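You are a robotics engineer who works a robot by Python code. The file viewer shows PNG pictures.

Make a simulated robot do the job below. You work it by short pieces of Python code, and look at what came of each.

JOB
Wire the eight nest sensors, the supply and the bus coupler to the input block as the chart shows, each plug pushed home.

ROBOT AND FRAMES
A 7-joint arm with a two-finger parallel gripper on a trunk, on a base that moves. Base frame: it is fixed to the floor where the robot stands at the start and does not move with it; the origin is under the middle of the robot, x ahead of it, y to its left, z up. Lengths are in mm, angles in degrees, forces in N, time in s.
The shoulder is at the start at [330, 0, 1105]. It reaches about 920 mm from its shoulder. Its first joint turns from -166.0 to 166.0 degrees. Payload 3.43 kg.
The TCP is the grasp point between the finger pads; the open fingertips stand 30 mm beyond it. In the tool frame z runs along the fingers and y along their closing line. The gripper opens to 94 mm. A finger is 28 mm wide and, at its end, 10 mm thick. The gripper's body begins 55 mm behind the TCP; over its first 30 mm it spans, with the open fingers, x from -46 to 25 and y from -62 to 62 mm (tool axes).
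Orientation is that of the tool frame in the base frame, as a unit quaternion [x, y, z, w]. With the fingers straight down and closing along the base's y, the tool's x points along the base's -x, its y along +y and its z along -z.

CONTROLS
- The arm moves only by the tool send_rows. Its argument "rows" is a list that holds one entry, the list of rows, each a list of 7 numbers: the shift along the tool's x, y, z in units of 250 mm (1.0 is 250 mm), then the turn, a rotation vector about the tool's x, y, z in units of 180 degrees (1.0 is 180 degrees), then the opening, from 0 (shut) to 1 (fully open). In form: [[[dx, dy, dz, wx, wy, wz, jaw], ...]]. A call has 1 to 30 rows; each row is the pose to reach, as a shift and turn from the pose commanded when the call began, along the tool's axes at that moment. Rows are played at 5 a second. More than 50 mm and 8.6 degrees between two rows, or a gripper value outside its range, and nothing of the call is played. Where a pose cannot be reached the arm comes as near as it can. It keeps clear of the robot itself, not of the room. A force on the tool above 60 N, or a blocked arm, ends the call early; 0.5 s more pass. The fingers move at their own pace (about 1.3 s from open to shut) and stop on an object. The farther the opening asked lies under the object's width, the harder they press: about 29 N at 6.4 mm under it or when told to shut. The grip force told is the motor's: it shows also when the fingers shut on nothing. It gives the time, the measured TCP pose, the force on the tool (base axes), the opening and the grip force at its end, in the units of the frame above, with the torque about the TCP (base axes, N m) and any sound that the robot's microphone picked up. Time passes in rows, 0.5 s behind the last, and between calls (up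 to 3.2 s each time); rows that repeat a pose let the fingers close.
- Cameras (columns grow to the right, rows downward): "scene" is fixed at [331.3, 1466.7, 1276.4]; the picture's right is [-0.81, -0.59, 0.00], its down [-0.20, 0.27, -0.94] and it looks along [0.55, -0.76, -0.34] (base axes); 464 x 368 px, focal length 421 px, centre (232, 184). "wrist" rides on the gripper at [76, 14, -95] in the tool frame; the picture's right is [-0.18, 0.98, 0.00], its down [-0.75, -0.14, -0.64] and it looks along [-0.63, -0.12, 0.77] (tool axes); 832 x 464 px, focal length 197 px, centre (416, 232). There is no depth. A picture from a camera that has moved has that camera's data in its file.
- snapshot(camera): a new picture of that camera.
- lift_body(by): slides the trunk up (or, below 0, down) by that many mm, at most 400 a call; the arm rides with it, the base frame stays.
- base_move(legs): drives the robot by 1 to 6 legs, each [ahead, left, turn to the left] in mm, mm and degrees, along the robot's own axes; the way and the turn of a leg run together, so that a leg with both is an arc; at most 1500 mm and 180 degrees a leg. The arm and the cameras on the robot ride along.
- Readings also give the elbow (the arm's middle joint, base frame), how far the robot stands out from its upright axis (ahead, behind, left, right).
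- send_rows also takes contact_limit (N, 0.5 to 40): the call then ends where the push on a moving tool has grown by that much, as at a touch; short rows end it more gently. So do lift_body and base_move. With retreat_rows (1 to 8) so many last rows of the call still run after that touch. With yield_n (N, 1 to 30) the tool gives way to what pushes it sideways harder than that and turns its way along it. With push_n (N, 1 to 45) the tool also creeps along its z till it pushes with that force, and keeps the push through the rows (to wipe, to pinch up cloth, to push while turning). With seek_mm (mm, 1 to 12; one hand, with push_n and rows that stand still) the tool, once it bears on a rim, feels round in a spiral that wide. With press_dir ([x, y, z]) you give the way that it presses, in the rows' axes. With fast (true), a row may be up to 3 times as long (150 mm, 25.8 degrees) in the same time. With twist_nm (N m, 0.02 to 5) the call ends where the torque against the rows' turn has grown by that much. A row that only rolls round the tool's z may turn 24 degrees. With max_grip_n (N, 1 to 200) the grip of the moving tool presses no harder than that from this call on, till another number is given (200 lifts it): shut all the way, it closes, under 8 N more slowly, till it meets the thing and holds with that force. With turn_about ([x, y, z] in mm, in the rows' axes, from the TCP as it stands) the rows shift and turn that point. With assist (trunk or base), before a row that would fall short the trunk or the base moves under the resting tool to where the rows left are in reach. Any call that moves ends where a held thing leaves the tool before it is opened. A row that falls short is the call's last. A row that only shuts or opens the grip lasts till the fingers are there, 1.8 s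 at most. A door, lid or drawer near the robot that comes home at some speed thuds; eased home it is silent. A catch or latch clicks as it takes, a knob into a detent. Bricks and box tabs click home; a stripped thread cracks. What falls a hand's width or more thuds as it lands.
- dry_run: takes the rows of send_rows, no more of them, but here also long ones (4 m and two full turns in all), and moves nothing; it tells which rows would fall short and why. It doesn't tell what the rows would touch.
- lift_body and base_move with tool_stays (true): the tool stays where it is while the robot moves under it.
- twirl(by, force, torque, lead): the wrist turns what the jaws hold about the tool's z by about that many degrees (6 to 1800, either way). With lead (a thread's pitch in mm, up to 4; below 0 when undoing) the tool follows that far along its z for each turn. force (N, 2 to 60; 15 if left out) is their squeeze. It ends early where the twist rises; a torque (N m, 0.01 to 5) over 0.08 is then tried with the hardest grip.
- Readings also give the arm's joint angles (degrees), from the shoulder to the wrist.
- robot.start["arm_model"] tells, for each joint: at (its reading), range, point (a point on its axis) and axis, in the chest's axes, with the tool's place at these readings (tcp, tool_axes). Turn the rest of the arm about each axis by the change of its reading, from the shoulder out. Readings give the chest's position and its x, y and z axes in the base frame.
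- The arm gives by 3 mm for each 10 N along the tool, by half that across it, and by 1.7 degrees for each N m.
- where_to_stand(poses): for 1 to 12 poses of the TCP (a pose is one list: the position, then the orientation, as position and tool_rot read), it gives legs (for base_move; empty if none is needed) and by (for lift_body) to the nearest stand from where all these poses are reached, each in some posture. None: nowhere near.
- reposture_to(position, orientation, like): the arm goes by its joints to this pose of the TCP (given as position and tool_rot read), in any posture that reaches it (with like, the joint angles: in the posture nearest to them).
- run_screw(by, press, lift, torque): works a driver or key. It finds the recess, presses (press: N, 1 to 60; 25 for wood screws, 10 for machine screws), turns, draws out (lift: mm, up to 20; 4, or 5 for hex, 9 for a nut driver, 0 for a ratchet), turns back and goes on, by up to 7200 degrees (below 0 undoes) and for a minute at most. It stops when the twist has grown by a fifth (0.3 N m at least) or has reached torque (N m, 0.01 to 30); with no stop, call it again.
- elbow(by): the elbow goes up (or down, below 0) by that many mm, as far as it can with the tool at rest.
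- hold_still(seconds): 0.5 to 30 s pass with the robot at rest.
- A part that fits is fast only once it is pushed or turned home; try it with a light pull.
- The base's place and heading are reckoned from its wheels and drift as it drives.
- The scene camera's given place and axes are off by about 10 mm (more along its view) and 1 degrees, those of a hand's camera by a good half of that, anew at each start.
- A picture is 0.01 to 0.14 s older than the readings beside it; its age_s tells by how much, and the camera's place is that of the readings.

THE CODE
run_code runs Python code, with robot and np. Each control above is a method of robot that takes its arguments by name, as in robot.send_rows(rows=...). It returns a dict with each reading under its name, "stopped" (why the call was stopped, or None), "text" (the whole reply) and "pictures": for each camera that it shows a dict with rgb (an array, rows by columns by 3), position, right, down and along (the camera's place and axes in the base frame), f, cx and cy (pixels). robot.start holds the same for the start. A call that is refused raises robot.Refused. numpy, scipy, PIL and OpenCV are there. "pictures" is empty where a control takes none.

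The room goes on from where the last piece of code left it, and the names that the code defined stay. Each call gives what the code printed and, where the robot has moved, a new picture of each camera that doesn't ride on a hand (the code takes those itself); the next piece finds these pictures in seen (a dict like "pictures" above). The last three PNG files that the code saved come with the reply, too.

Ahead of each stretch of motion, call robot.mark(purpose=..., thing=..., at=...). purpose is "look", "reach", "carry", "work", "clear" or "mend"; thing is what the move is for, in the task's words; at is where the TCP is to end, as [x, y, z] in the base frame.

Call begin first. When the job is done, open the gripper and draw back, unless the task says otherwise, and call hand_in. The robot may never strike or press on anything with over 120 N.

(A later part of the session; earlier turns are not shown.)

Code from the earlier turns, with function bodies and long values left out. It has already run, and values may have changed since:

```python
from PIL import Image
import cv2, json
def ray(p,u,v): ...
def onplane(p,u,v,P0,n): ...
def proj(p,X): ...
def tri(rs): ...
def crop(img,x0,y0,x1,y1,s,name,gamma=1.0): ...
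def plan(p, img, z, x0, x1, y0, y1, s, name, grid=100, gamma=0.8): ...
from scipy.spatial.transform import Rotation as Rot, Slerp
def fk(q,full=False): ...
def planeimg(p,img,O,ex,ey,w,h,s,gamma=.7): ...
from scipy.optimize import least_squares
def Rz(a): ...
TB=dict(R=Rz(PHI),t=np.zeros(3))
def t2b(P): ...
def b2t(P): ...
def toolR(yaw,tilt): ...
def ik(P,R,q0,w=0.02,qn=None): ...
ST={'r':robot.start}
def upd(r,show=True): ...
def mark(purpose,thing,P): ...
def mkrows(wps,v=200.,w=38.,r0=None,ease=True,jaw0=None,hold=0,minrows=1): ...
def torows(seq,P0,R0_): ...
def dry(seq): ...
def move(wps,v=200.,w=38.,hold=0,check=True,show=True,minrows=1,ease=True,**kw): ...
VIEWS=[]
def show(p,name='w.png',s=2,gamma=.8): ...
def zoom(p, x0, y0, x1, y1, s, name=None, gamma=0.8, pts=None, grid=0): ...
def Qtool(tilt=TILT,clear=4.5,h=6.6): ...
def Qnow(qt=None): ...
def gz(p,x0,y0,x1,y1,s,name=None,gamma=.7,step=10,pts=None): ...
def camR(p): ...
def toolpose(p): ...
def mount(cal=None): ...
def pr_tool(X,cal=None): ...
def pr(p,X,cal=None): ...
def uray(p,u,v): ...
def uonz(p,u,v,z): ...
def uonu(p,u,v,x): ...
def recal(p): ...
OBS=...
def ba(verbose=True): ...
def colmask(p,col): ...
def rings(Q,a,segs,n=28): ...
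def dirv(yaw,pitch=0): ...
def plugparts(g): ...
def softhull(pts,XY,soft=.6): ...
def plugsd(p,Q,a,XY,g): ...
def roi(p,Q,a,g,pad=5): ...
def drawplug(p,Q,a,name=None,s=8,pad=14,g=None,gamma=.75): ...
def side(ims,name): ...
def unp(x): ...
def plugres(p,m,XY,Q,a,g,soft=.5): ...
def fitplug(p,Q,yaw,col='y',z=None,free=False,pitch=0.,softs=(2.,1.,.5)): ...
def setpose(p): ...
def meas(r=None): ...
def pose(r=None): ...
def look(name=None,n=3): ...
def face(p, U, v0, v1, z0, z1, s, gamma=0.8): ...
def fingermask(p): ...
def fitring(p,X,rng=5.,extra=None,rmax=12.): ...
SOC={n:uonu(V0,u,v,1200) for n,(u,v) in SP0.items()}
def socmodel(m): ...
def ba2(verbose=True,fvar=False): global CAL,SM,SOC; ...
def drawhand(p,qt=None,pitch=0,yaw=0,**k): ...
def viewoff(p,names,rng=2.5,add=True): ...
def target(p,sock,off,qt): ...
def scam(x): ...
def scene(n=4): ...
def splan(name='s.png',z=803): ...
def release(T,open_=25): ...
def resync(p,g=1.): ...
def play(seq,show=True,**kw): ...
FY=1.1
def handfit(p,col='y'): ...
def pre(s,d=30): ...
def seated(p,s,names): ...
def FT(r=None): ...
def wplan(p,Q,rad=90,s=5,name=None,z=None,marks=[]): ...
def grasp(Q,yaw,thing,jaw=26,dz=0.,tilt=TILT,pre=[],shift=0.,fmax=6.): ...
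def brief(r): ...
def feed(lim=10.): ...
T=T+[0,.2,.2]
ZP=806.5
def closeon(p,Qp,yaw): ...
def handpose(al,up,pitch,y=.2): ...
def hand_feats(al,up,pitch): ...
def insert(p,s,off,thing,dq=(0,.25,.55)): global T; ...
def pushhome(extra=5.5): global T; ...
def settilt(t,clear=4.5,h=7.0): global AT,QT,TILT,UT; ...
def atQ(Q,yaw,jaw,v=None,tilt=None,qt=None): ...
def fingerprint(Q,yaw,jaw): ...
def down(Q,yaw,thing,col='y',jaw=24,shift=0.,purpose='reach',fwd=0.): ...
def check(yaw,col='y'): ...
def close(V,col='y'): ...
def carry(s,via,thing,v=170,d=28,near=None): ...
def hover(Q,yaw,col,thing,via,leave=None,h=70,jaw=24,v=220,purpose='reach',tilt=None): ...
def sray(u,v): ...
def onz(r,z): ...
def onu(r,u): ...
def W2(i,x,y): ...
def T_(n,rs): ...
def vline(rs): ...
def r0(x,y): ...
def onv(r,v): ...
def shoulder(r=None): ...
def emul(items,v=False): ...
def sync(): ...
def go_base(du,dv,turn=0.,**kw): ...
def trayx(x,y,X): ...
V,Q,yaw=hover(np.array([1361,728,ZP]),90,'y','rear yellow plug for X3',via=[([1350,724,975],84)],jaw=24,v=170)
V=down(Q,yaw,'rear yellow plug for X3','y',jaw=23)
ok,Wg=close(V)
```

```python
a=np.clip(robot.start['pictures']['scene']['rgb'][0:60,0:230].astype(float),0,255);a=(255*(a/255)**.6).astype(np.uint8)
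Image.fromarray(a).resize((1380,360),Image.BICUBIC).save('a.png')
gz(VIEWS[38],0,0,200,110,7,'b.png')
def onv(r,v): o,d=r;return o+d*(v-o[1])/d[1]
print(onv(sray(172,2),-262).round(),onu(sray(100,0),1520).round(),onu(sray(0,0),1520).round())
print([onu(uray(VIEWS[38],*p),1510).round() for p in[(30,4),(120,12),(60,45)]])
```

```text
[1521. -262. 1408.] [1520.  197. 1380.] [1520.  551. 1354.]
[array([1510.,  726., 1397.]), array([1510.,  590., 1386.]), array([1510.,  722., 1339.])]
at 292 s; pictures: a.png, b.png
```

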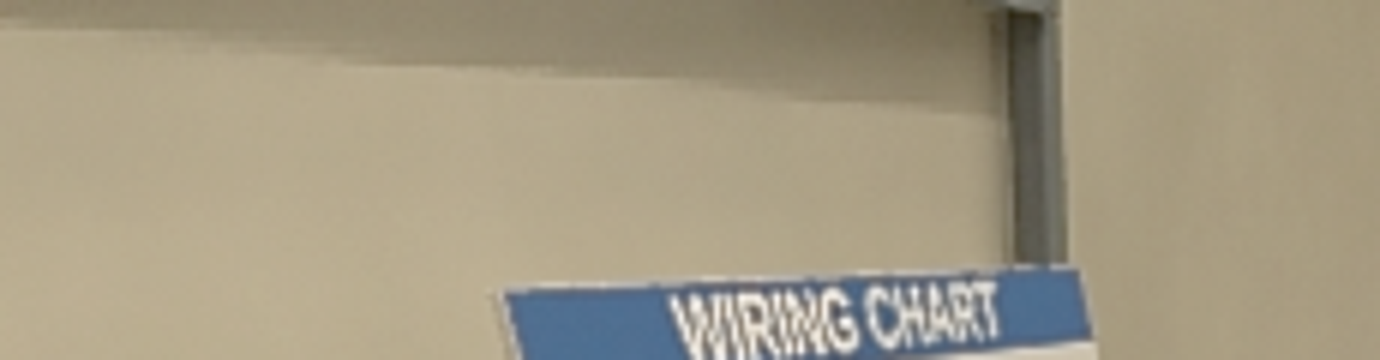

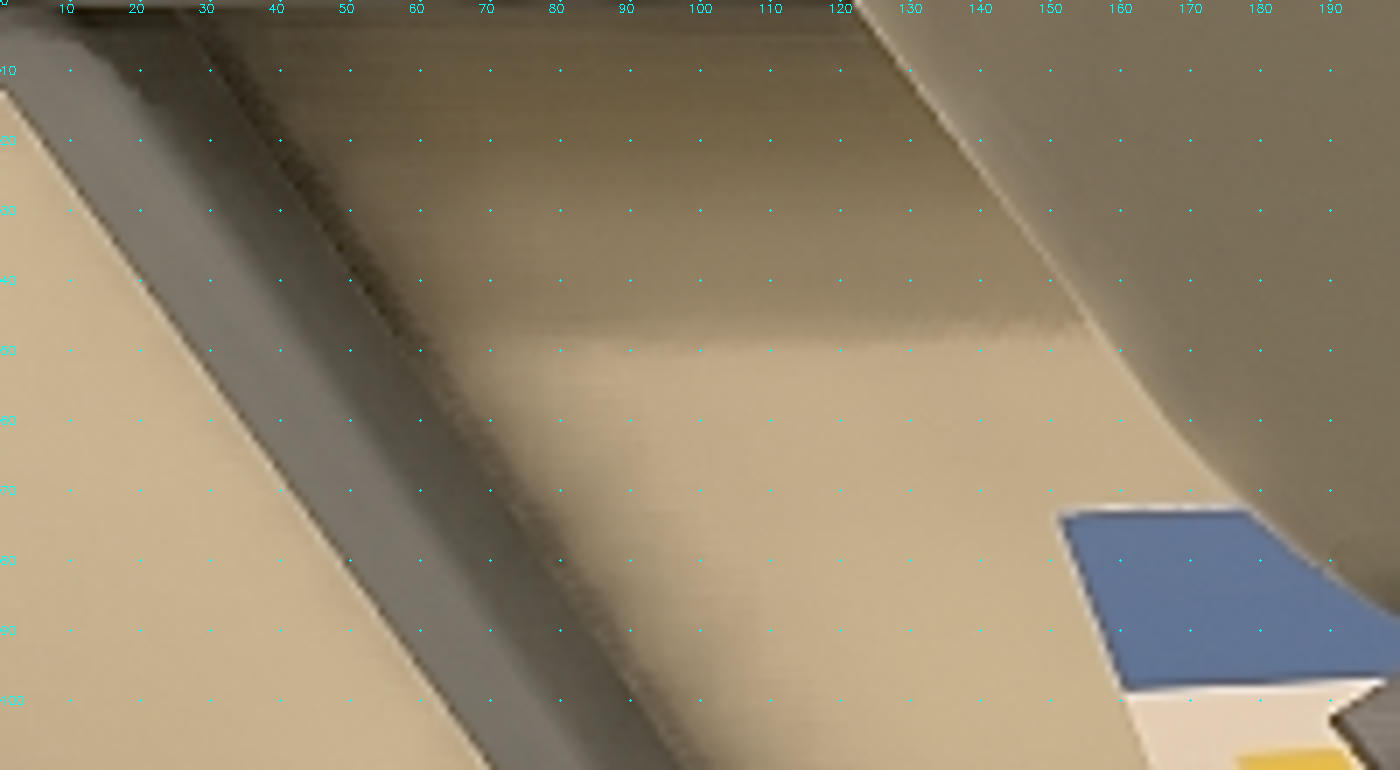

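```python
def aq(Qp,y,t,v=None): return atQ(np.array(Qp,float),y,0,v,tilt=t)
wps=[aq([1361,748,865],92,21,130),aq([1365,815,1080],84,44),aq([1375,835,1320],48,67),aq([1398,826,1450],15,76,160),aq([1405,822,1520],8,78,80)]
mark('carry','rear yellow cable for X3',wps[-1][0])
r=move(wps,v=200)
V=look('hang');show(V);S=scene();crop(S['img'],0,0,300,368,3,'c.png',gamma=.7)
side([drawhand(Wg,s=10,pad=25),drawhand(V,s=10,pad=25)],'a.png')
print(b2t(r['elbow']).round())
```

```text
t 297.6 Q [1403.   821.6 1518.6] F [-0.  -1.  -1.2] M [0.01 0.02 0.01] w 13.9 ff 28.5 q [-80, 79, 46, 110, -56, -65, -28] stop: None 
view 90 cam-cmd [-3.3 -1.  -3. ] [-0.1  -0.43  0.36] read-cmd [-1.9 -0.7 -1.7]
[ 941.  918. 1343.]
at 298 s; pictures: scene, w.png, c.png, a.png
```

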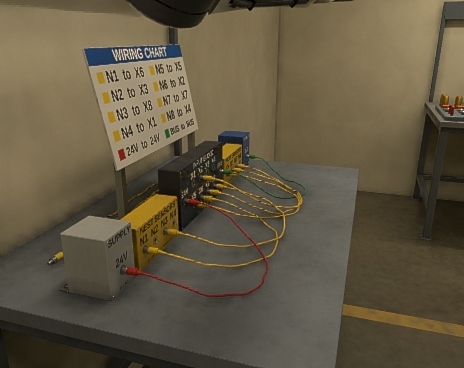

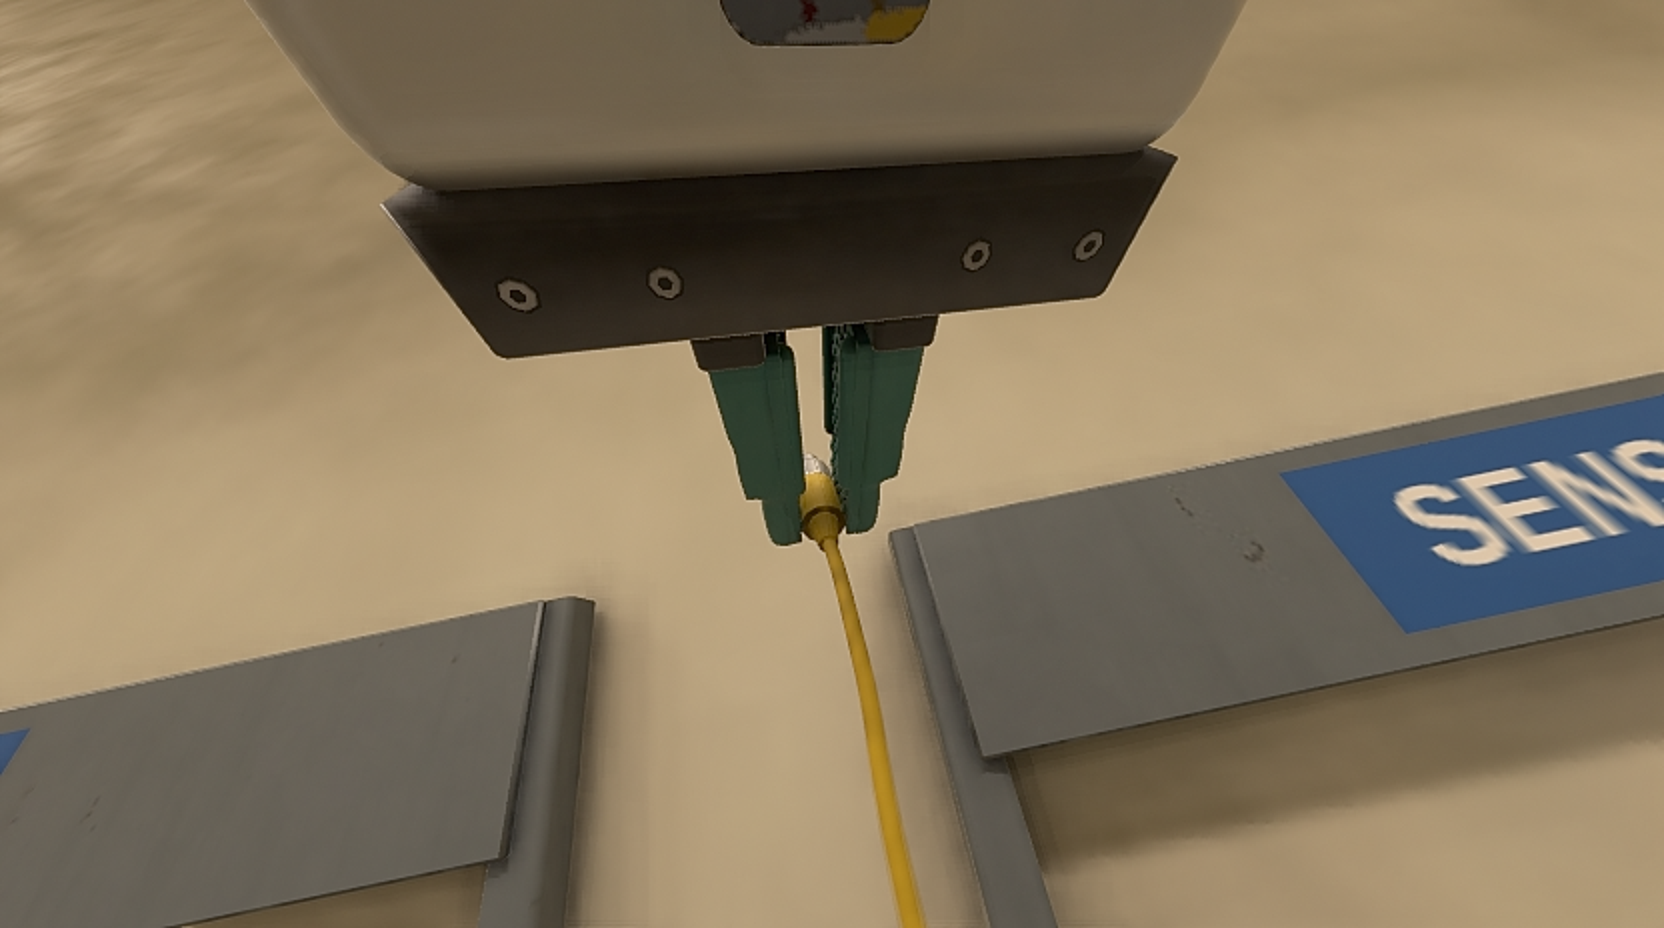

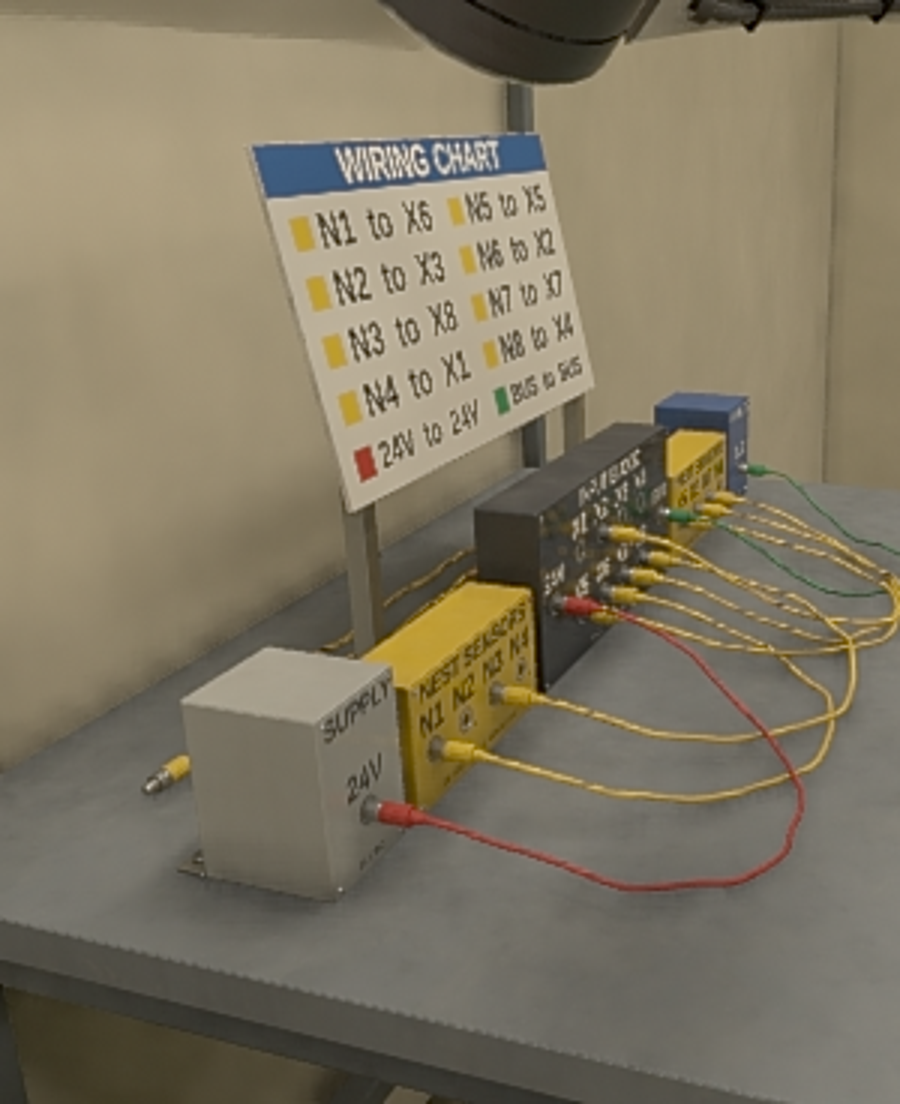

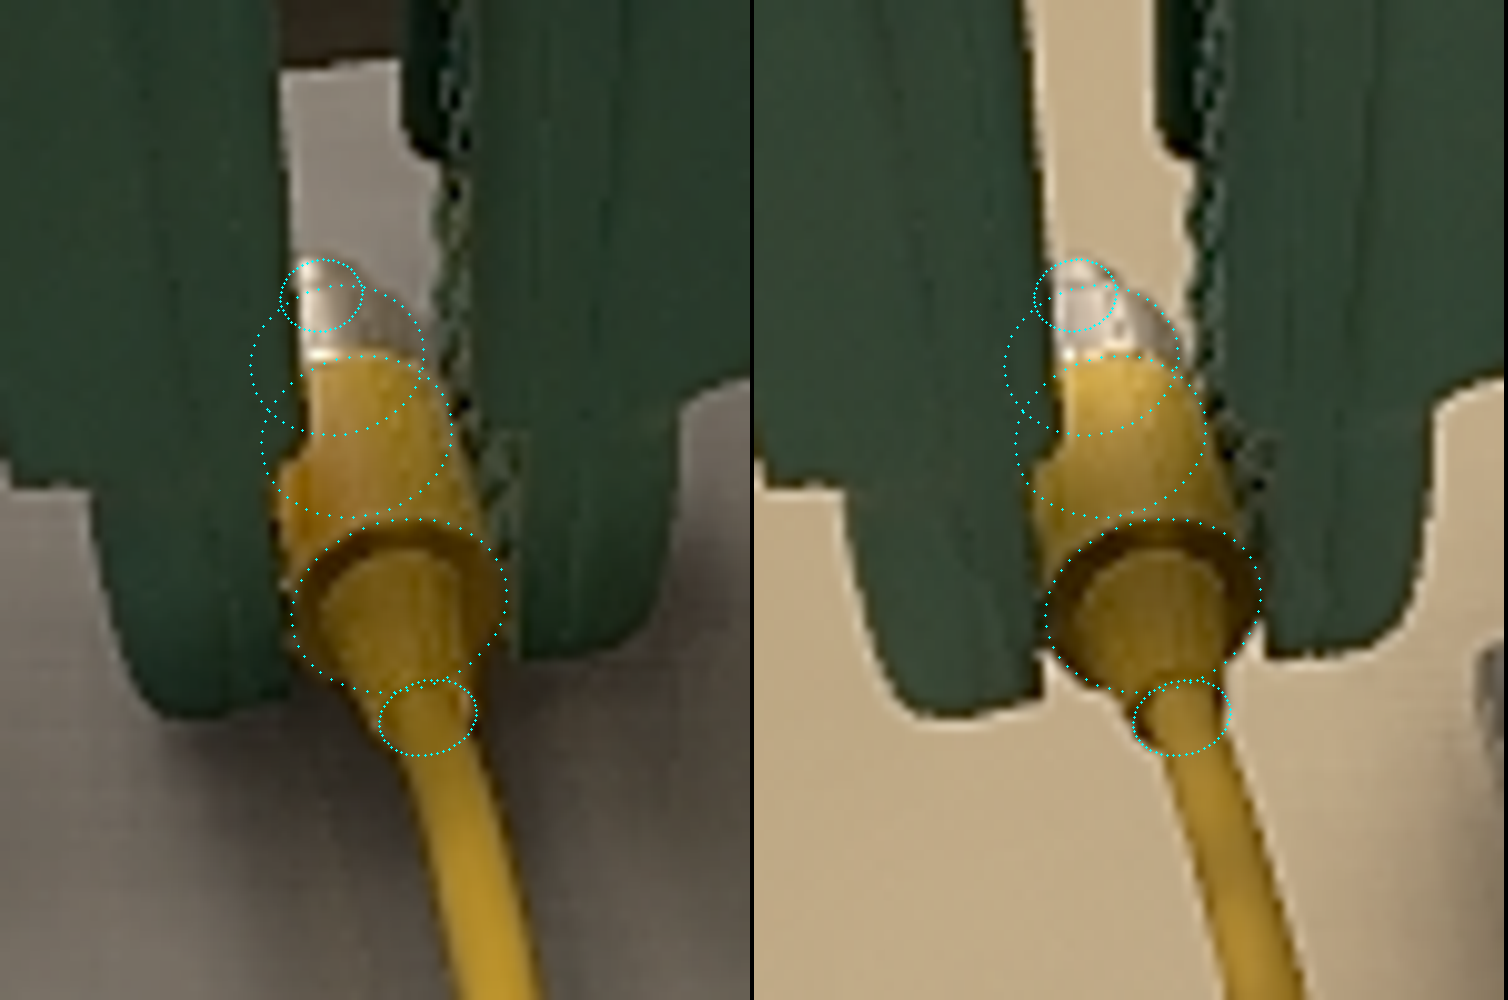

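```python
sh=shoulder();du,dv=530-sh[0],500-sh[1]
mark('carry','rear yellow cable for X3',pose()[0]+np.array([du,dv,0]))
r=go_base(du,dv)
ims=[robot.snapshot(camera='scene') for k in range(3)]
S=scene(2);crop(S['img'],0,0,464,368,3,'c.png',gamma=.7);print(Qnow())
```

```text
t 301.1 Q [1073.5  768.9 1518.2] F [-1.  -0.2 -1. ] M [-0.03  0.01 -0.01] w 13.9 ff 28.8 q [-78, 78, 44, 111, -55, -67, -26] stop: None 
shoulder [ 528.9  504.1 1387. ] heading [35.6, 536.1, 18.3]
[1073.53084421  768.89110985 1518.19224313]
at 301 s; pictures: scene, c.png
```

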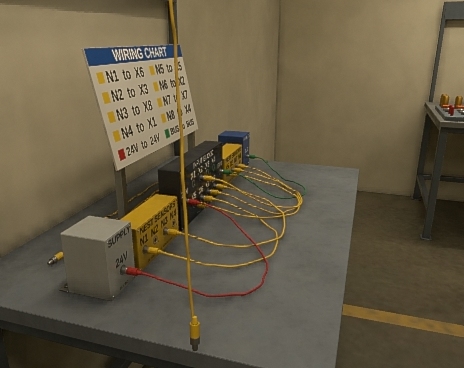

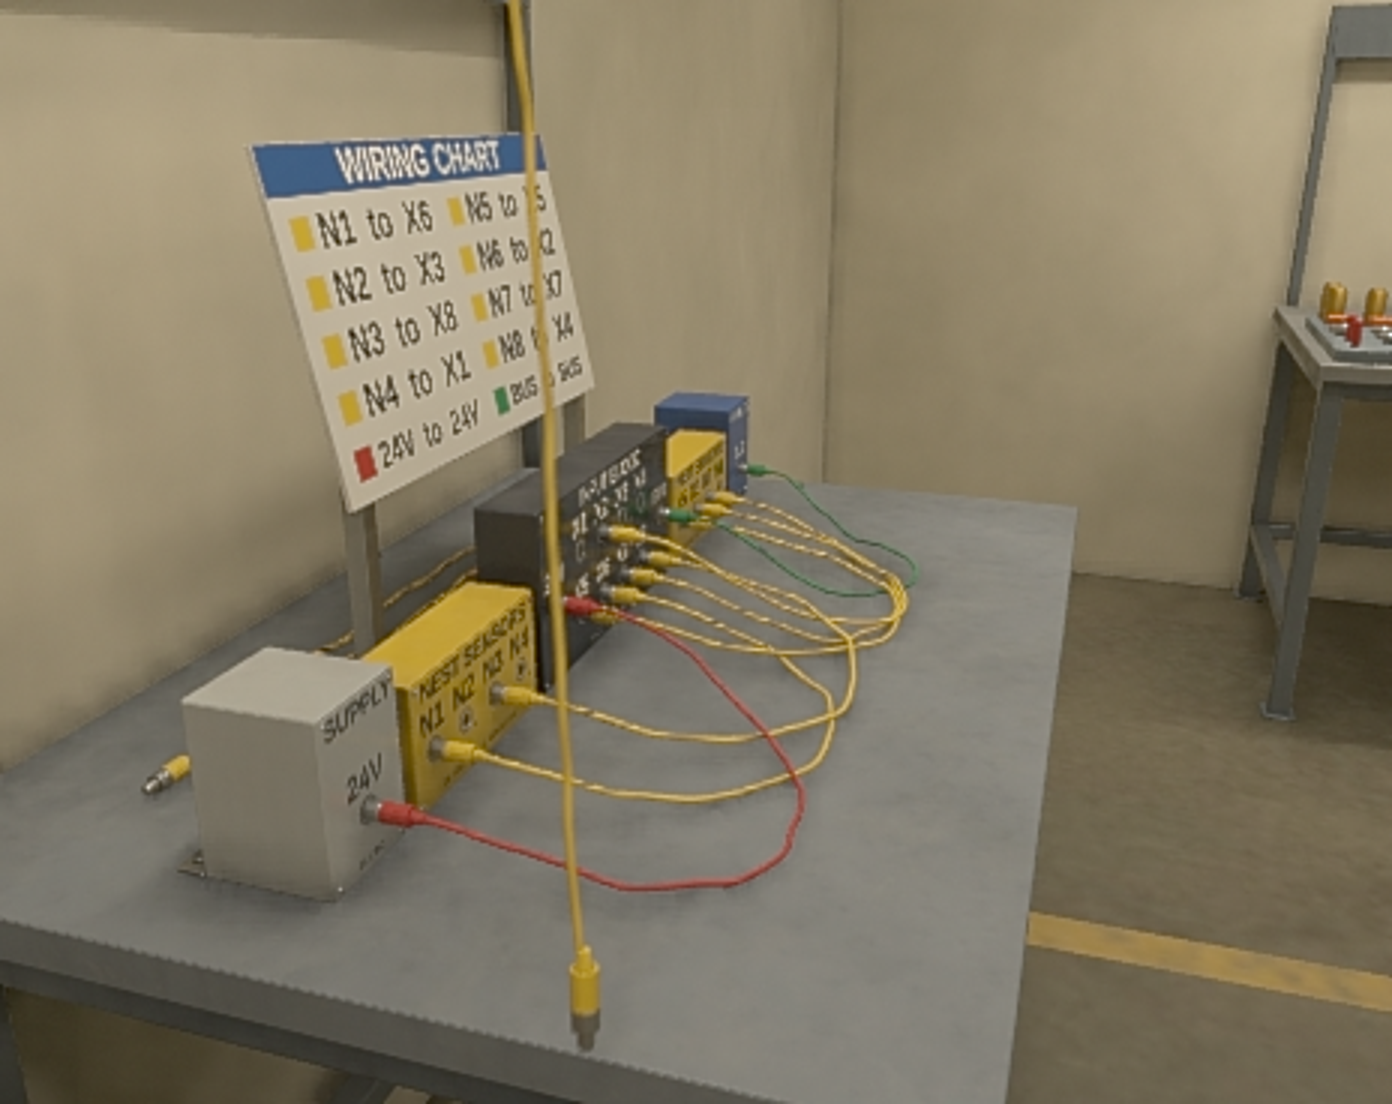

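```python
for v_ in (750,765,780): print(onv(sray(195.3,350),v_).round(),onv(sray(194.7,316),v_).round(),onv(sray(171.5,1),v_).round())
def laypath(s):
    return [aq([1060,735,1490],2,76,110),aq([1045,600,1420],-8,70),aq([1015,425,1256],-24,52),aq([1012,285,1066],-24,33),aq([1085,228,945],-7,21),atQ(pre(s,62)+[0,0,5],FY,0),atQ(pre(s,40),FY,0,70)]
seq=mkrows(laypath('X3'),200);print(len(seq),dry(seq))
print(SOC['X3'],SOC['X1'],SOC['X4'])
```

```text
[1018.  750.  752.] [1016.  750.  823.] [1027.  750. 1318.]
[1011.  765.  766.] [1008.  765.  835.] [1019.  765. 1317.]
[1003.  780.  780.] [1001.  780.  847.] [1012.  780. 1316.]
26 every row is in reach
[1205.63401304  218.53918962  904.30690475] [1203.70264706  322.58581361  904.30690475] [1206.59969603  166.51587763  904.30690475]
at 304 s; pictures: scene
```

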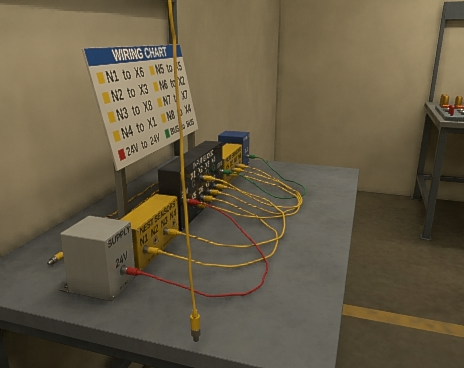

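```python
def series(n=8,box=(150,270,250,368),s=3):
    out=[]
    for k in range(n):
        r=robot.snapshot(camera='scene');a=r['pictures']['scene']['rgb'];print(r.get('time_s'),end=' ')
        out.append(np.array(Image.fromarray(a[box[1]:box[3],box[0]:box[2]]).resize(((box[2]-box[0])*s,(box[3]-box[1])*s),Image.BICUBIC)))
    h=len(out)//2
    Image.fromarray(np.vstack([np.hstack(out[:h]),np.hstack(out[h:])])).save('a.png')
series()
```

```text
None None None None None None None None
at 308 s; pictures: a.png
```

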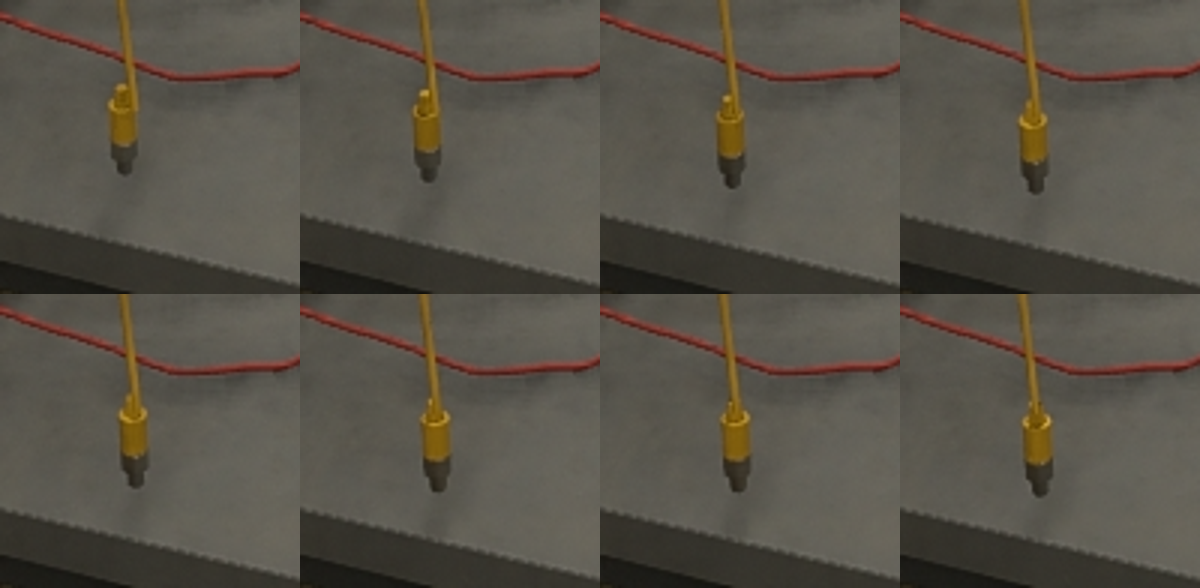

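```python
def track(n=45,box=(130,255,270,368)):
    out=[]
    for k in range(n):
        a=robot.snapshot(camera='scene')['pictures']['scene']['rgb'][box[1]:box[3],box[0]:box[2]].astype(float)
        m=((a[...,0]-a[...,2])>45)&(a[...,1]>.55*a[...,0])
        m=cv2.morphologyEx(m.astype(np.uint8),cv2.MORPH_OPEN,np.ones((7,7),np.uint8))
        if m.sum(): y,x=np.nonzero(m);out.append((x.mean()+.5+box[0],y.mean()+.5+box[1]))
    return np.array(out)
tr=track();X=np.array([onz(sray(*p),860) for p in tr]);print(X[:,:2].round().T)
```

```text
[[1085. 1082. 1083. 1078. 1081. 1080. 1079. 1075. 1076. 1077. 1075. 1077. 1078. 1076. 1072. 1074. 1074. 1069. 1071. 1068. 1068. 1073. 1072. 1073. 1071. 1074.
  1078. 1078. 1079. 1080. 1079. 1078. 1082. 1085. 1085. 1086. 1086. 1092. 1090. 1093. 1092. 1097. 1097. 1099. 1103.]
 [ 720.  721.  722.  725.  724.  725.  726.  728.  728.  728.  729.  728.  728.  729.  733.  732.  732.  735.  734.  736.  737.  733.  734.  733.  734.  732.
   730.  730.  729.  729.  730.  730.  728.  725.  725.  724.  724.  719.  721.  719.  719.  716.  716.  713.  711.]]
at 312 s; pictures: none, as the robot has not moved
```

```python
tr=track(90,(160,278,270,368));X=np.array([onz(sray(*p),870) for p in tr]);print(X[::3,:2].round().T,(X.max(0)+X.min(0))/2)
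```

```text
[[ 993.  997. 1000. 1005. 1008. 1015. 1019. 1027. 1031. 1039. 1047. 1052. 1055. 1059. 1060. 1062. 1060. 1059. 1056. 1054. 1048. 1041. 1038. 1030. 1026. 1022.
  1015. 1012. 1006. 1003.]
 [ 803.  801.  798.  793.  791.  786.  782.  775.  771.  765.  758.  753.  751.  747.  746.  745.  748.  747.  750.  751.  756.  762.  766.  774.  776.  780.
   786.  789.  794.  799.]] [1027.54084882  773.86029239  870.        ]
at 317 s; pictures: none, as the robot has not moved
```

```python
wps=[aq([1062,738,1478],2,75,90),aq([1045,605,1410],-8,69,170),aq([1015,425,1250],-24,52),aq([1012,285,1066],-24,33),aq([1085,228,945],-7,21),atQ(pre('X3',62)+[0,0,5],FY,0),atQ(pre('X3',40),FY,0,70)]
mark('carry','yellow plug for X3',wps[-1][0])
r=move(wps,v=200)
V=look('preX3');resync(V,.6);show(V);splan()
side([drawhand(Wg,s=10,pad=25),drawhand(V,s=10,pad=25)],'a.png')
for n in ['X1','X3','X4','N4','N2','N8']:
    X,c=fitring(V,SOC[n],rng=8);print(n,(X-SOC[n]).round(1),round(c,2))
```

```text
t 322.4 Q [1166.6  217.6  903.8] F [-0.4  0.2 -0.5] M [ 0.02 -0.01  0.02] w 13.9 ff 28.4 q [4, 59, 65, 43, -37, -68, -46] stop: None 
view 91 cam-cmd [ 0.1 -1.8  0.1] [ 0.05 -0.01 -0.09] read-cmd [ 0.9 -0.3 -0.5]
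X1 [ 0.   5.5 -0.4] 0.09
X3 [0.  4.3 0.1] 0.03
X4 [0. 6. 5.] 0.0
N4 [ 0.   8.  -1.9] 0.08
N2 [ 0.  10.8 -2.6] 0.12
N8 [0.  8.2 1.8] 0.07
at 322 s; pictures: scene, w.png, s.png, a.png
```

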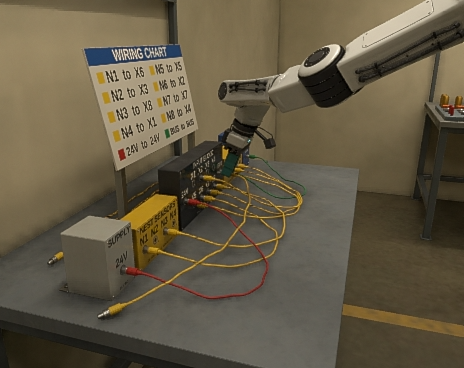

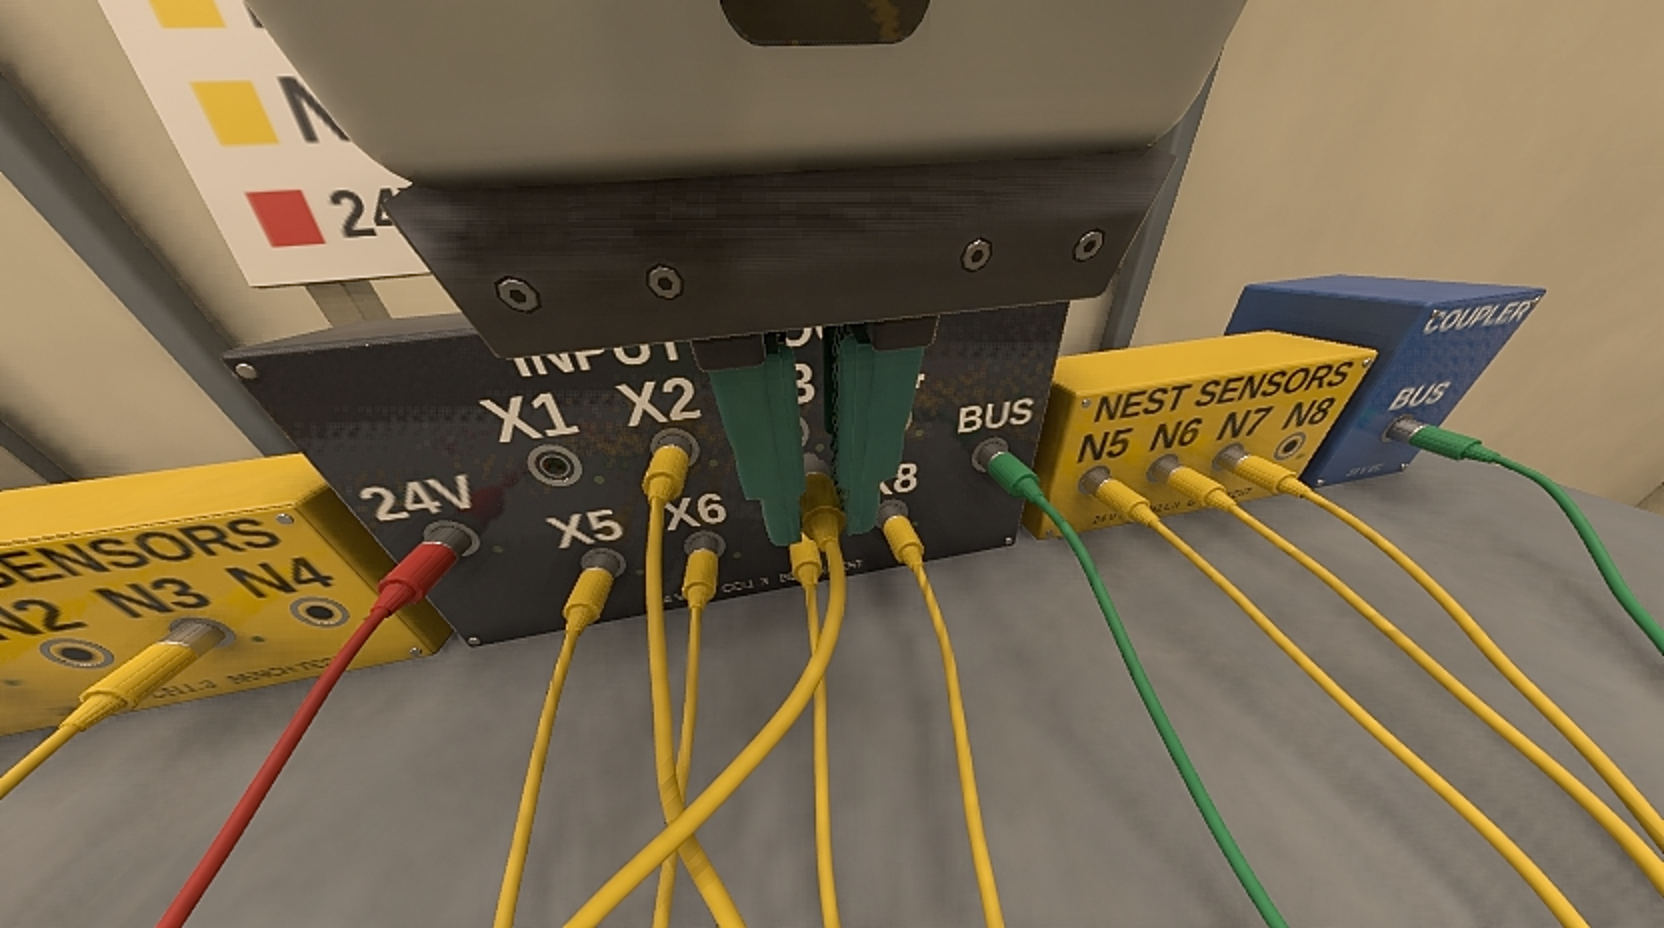

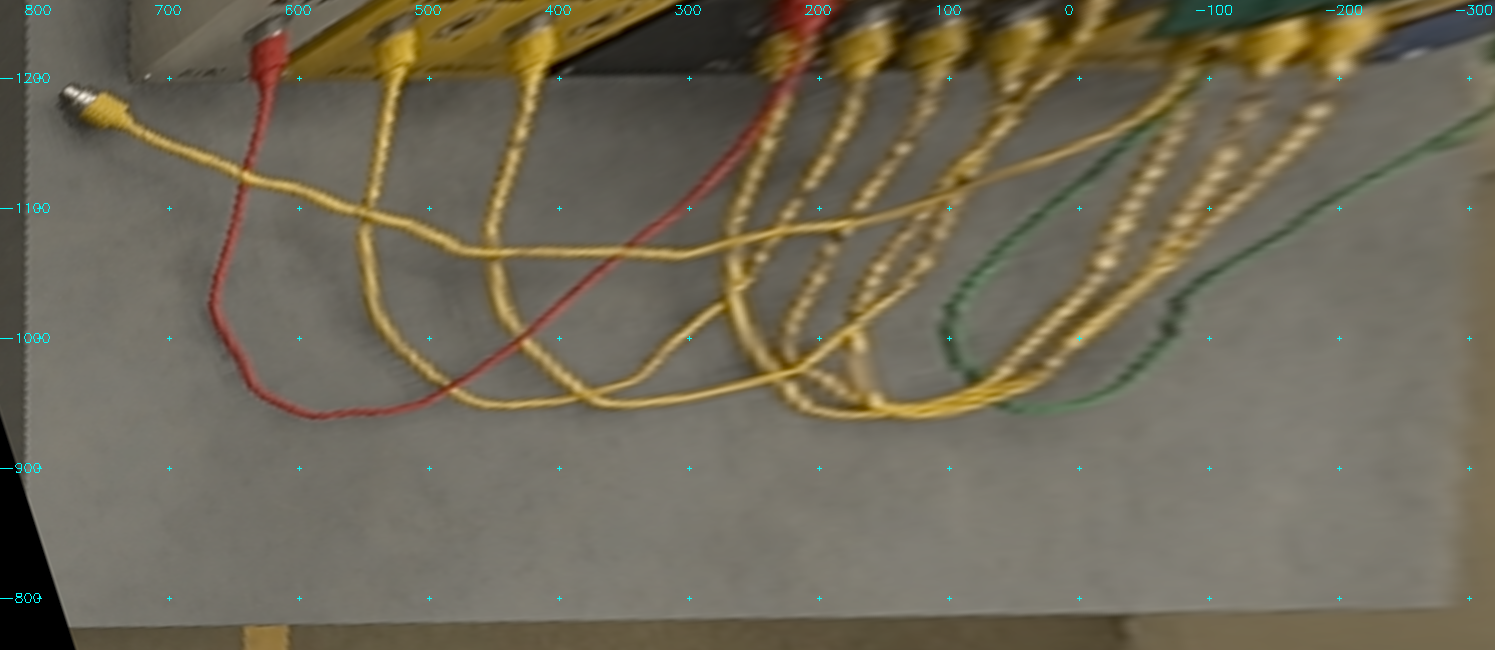

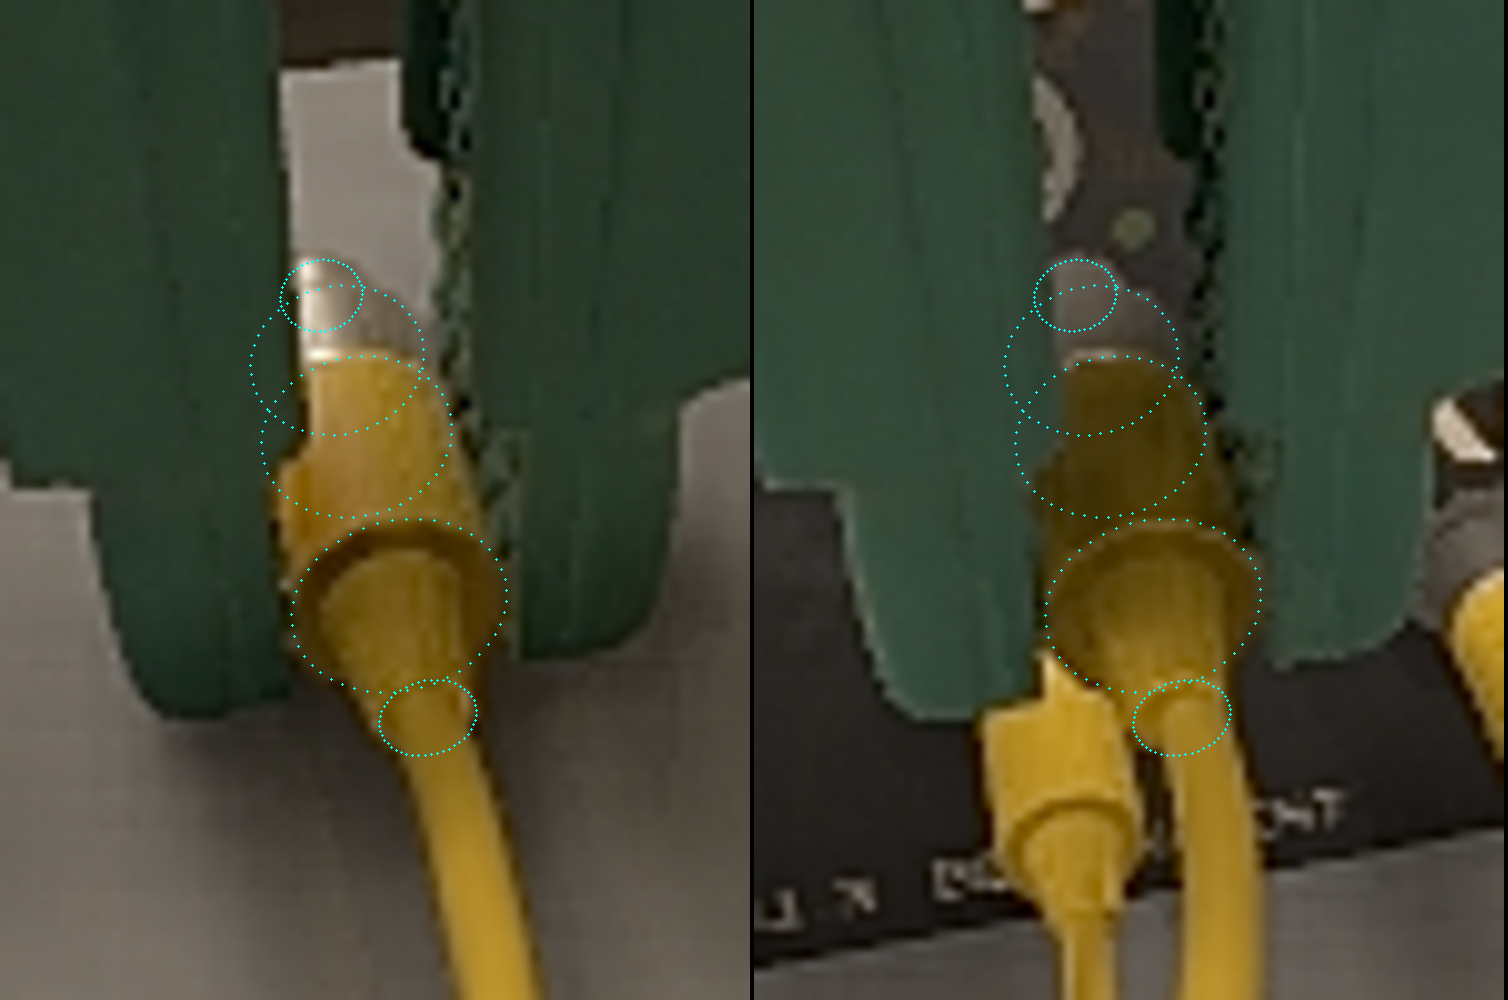

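```python
print({n:len(OBS[n]) for n in OBS})
def register(p,names,rng=8,apply=True,prior=(6,6,1.5,.5,.25,.25)):
    obs=[]
    for n in names:
        X,c=fitring(p,SOC[n],rng=rng)
        if c<.3: obs.append((n,pr(p,X)))
    C=toolpose(p)[0]
    def tf(x,X): return C+Rot.from_rotvec(np.radians([x[4],x[5],x[3]])).apply(X-C)+x[:3]
    def f(x): return np.r_[np.concatenate([(pr(p,tf(x,SOC[n]))-uv)/.25 for n,uv in obs]),x/np.array(prior)]
    s=least_squares(f,np.zeros(6));sd=np.sqrt(np.diag(np.linalg.inv(s.jac.T@s.jac)))
    print('reg',s.x.round(2),'sd',sd.round(2),'res px',(s.fun[:-6]*.25).round(2),[o[0] for o in obs])
    if apply:
        # bench->base map absorbs the planar part
        Rz=Rot.from_euler('z',s.x[3],degrees=True).as_matrix();t=C-Rz@C+np.r_[s.x[:2],0]
        P0,R0_=ST['cmd'];Pb=t2b(P0);Rb=TB['R']@R0_
        TB['t']=TB['R']@t+TB['t'];TB['R']=TB['R']@Rz
        ST['cmd']=(b2t(Pb),TB['R'].T@Rb);p['cmd']=ST['cmd'];p['meas']=meas();recal(p)
    return s.x
x=register(V,['X1','N4','N2','N8'],apply=False)
```

```text
{'supscrew': 3, 'SUP': 6, 'SUPled': 2, 'supcorner': 2, 'N2': 5, 'N3': 7, 'N4': 10, 'I24': 9, 'X1': 5, 'X2': 3, 'X5': 4, 'X6': 2, 'N5': 6, 'N6': 9, 'N7': 7, 'N8': 7, 'BUS': 4, 'X3': 2, 'X4': 2, 'X7': 7, 'X8': 11, 'IBUS': 4, 'N1': 1}
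reg [-0.48  4.3   0.27  0.42 -0.02  0.04] sd [0.35 0.29 0.27 0.03 0.04 0.22] res px [-0.    0.09  0.04 -0.03 -0.03 -0.04  0.01 -0.02] ['X1', 'N4', 'N2', 'N8']
at 322 s; pictures: none, as the robot has not moved
```

```python
x=register(V,['X1','N4','N2','N8'])
off=viewoff(V,['X1','N4','N8'],add=False);print(off)
ok=insert(V,'X3',off,'yellow plug into X3',dq=(0,.2,.4));print(ok)
V2=look('inX3');show(V2);splan();seated(V2,'X3',['X1','N4'])
```

```text
reg [-0.48  4.3   0.27  0.42 -0.02  0.04] sd [0.35 0.29 0.27 0.03 0.04 0.22] res px [-0.    0.09  0.04 -0.03 -0.03 -0.04  0.01 -0.02] ['X1', 'N4', 'N2', 'N8']
   X1 [ 0.  -0.   0.3] 0.09;   N4 [0.  0.1 0.1] 0.08;   N8 [ 0.  -0.2  0.3] 0.07;
[ 0.         -0.0281471   0.25243312]
T [1205.8  219.5  903.9]
t 325.1 Q [1200.7  219.7  904. ] F [-1.1 -0.4  1.5] M [ 0.02 -0.06  0.  ] w 13.9 ff 28.8 q [10, 62, 59, 26, -39, -62, -38] stop: stopped in row 9: the force on the tool chang 
depth -5.2
t 326.3 Q [1205.9  220.9  904.4] F [-16.9   3.    4.4] M [0.03 0.17 0.07] w 13.9 ff 29.3 q [13, 64, 57, 20, -39, -60, -35] stop: None {'heard': 'snap'}
t 327.0 Q [1205.8  220.9  904.3] F [ 6.  -2.4 -2.8] M [-0.05 -0.03 -0.06] w 13.9 ff 29.2 q [10, 62, 58, 25, -38, -61, -38] stop: None {'mean force': [4.32, 0.91, -2.0]}
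True
view 92 cam-cmd [0.5 1.4 1.2] [ 0.01 -0.41  0.03] read-cmd [ 2.2  1.5 -0. ]
   X1 [0.  3.4 0.3] 0.1;   N4 [ 0.   4.8 -0.8] 0.12;
seat offset along,left,up [ 1.5  1.8 -1.5]
at 327 s; pictures: scene, w.png, s.png
```

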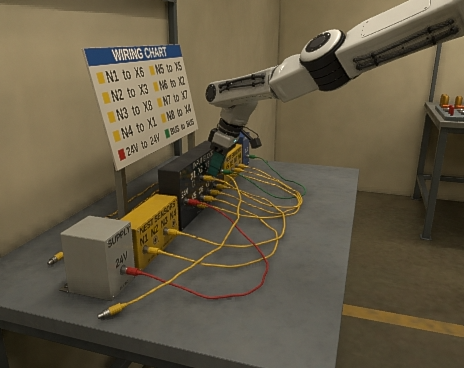

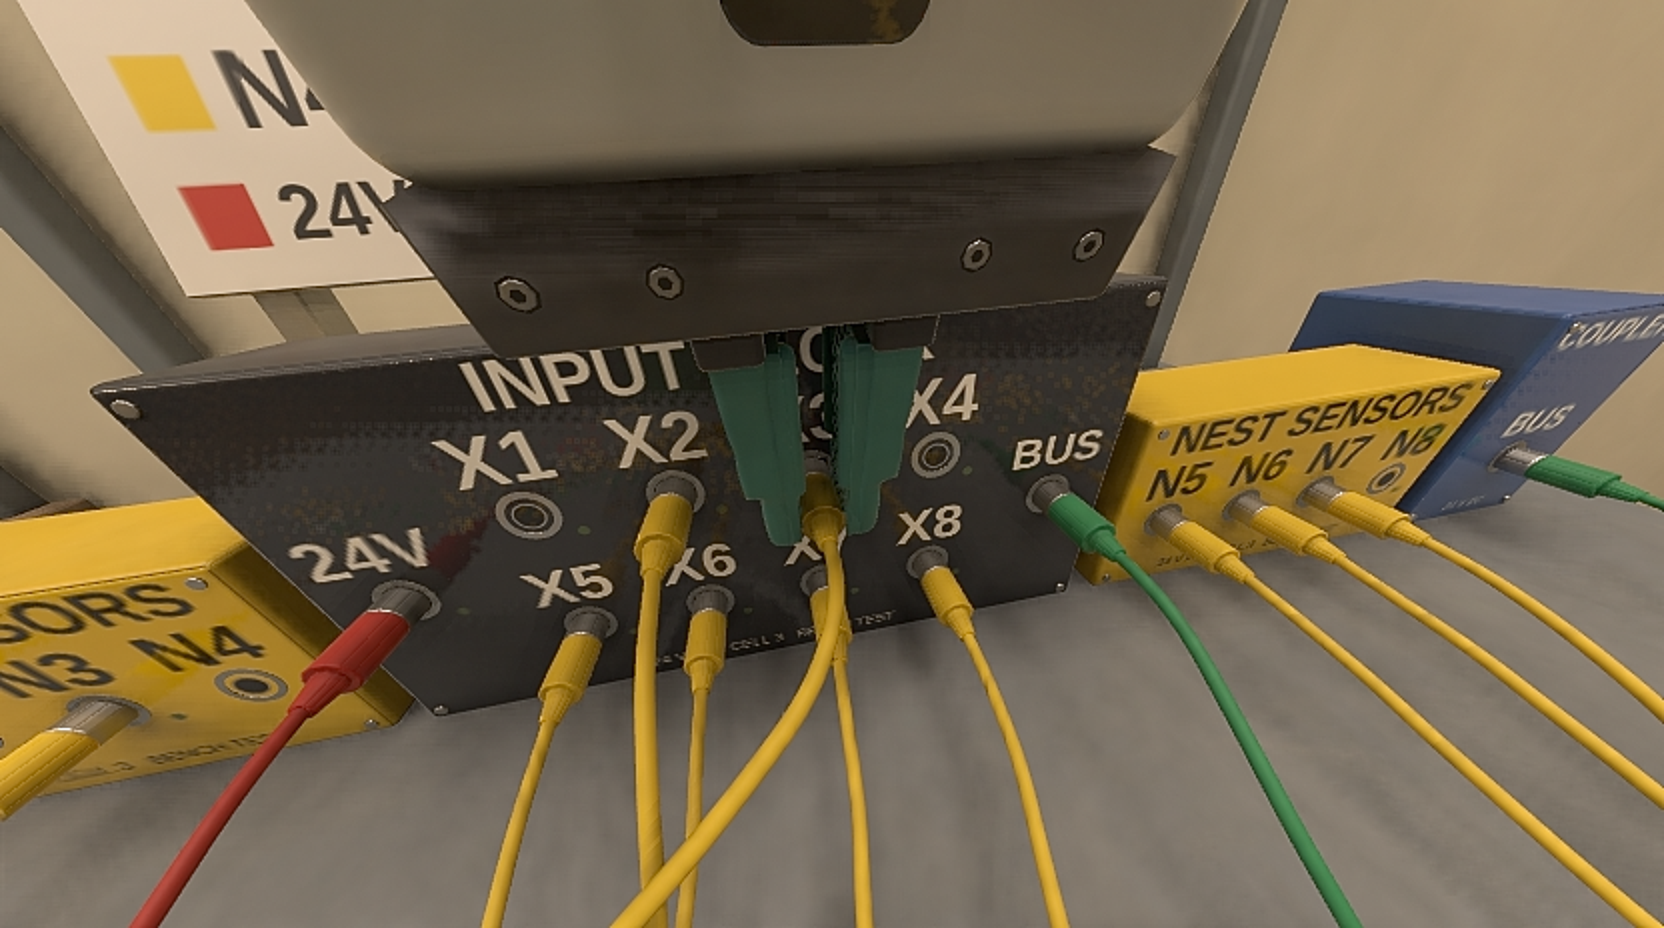

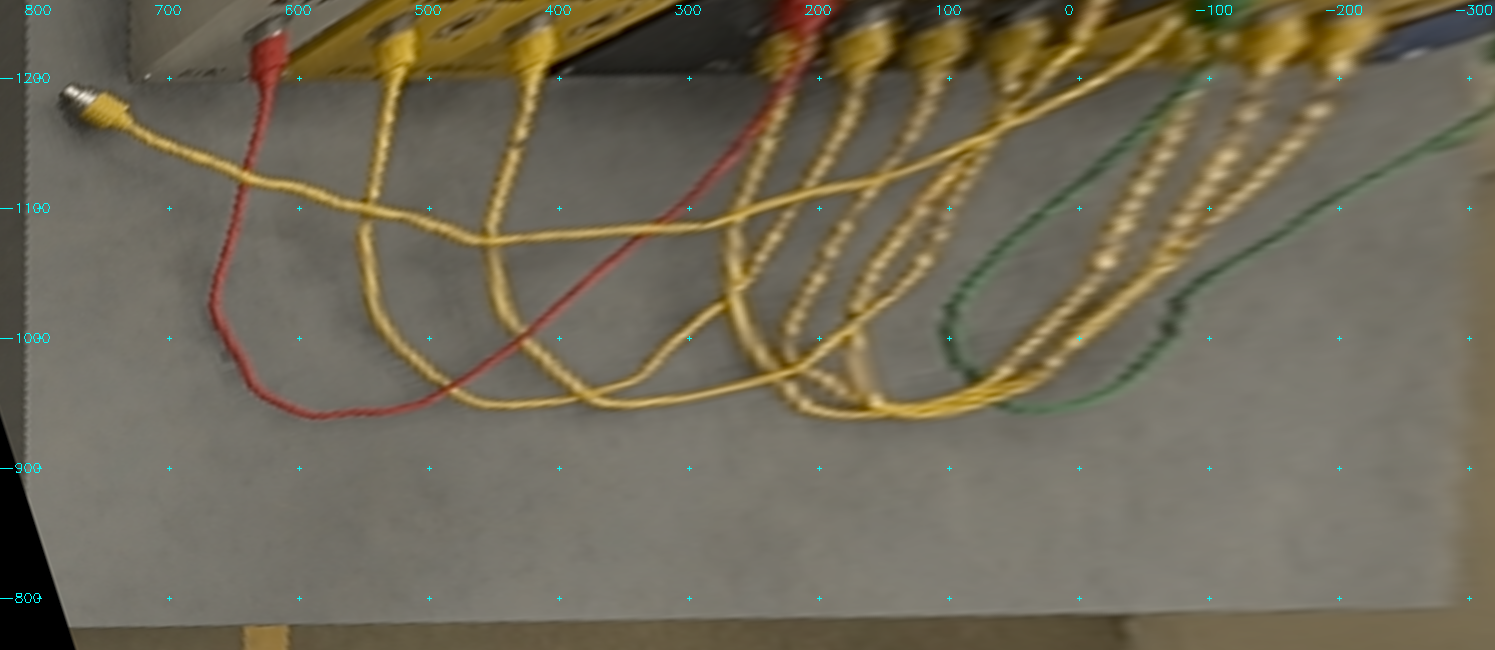

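```python
mark('clear','plug in X3',pose()[0]-pose()[1][:,2]*45);w0=release(T)
wps=w0+[atQ([1125,260,975],8,26),atQ([1090,460,965],42,26),atQ([1112,642,905],68,26)]
mark('reach','yellow cable for N2',wps[-1][0])
r=move(wps,v=220)
V=look('cab');resync(V);show(V);S=scene(6);crop(S['img'],80,230,240,340,9,'c.png',gamma=.7)
```

```text
t 328.6 Q [1205.9  218.9  904.1] F [-0.4 -0.2  0. ] M [0.01 0.02 0.03] w 24.6 ff 0.0 q [12, 63, 57, 22, -39, -60, -36] stop: None 
t 332.1 Q [1110.3  641.2  905.6] F [-0.2  0.7  1.4] M [ 0.    0.04 -0.02] w 25.6 ff 0.1 q [-43, 50, 69, 70, -26, -90, -86] stop: None 
view 93 cam-cmd [-1.3 -1.5  0.4] [0.26 0.06 0.14] read-cmd [-1.6 -1.   0.5]
at 332 s; pictures: scene, w.png, c.png
```

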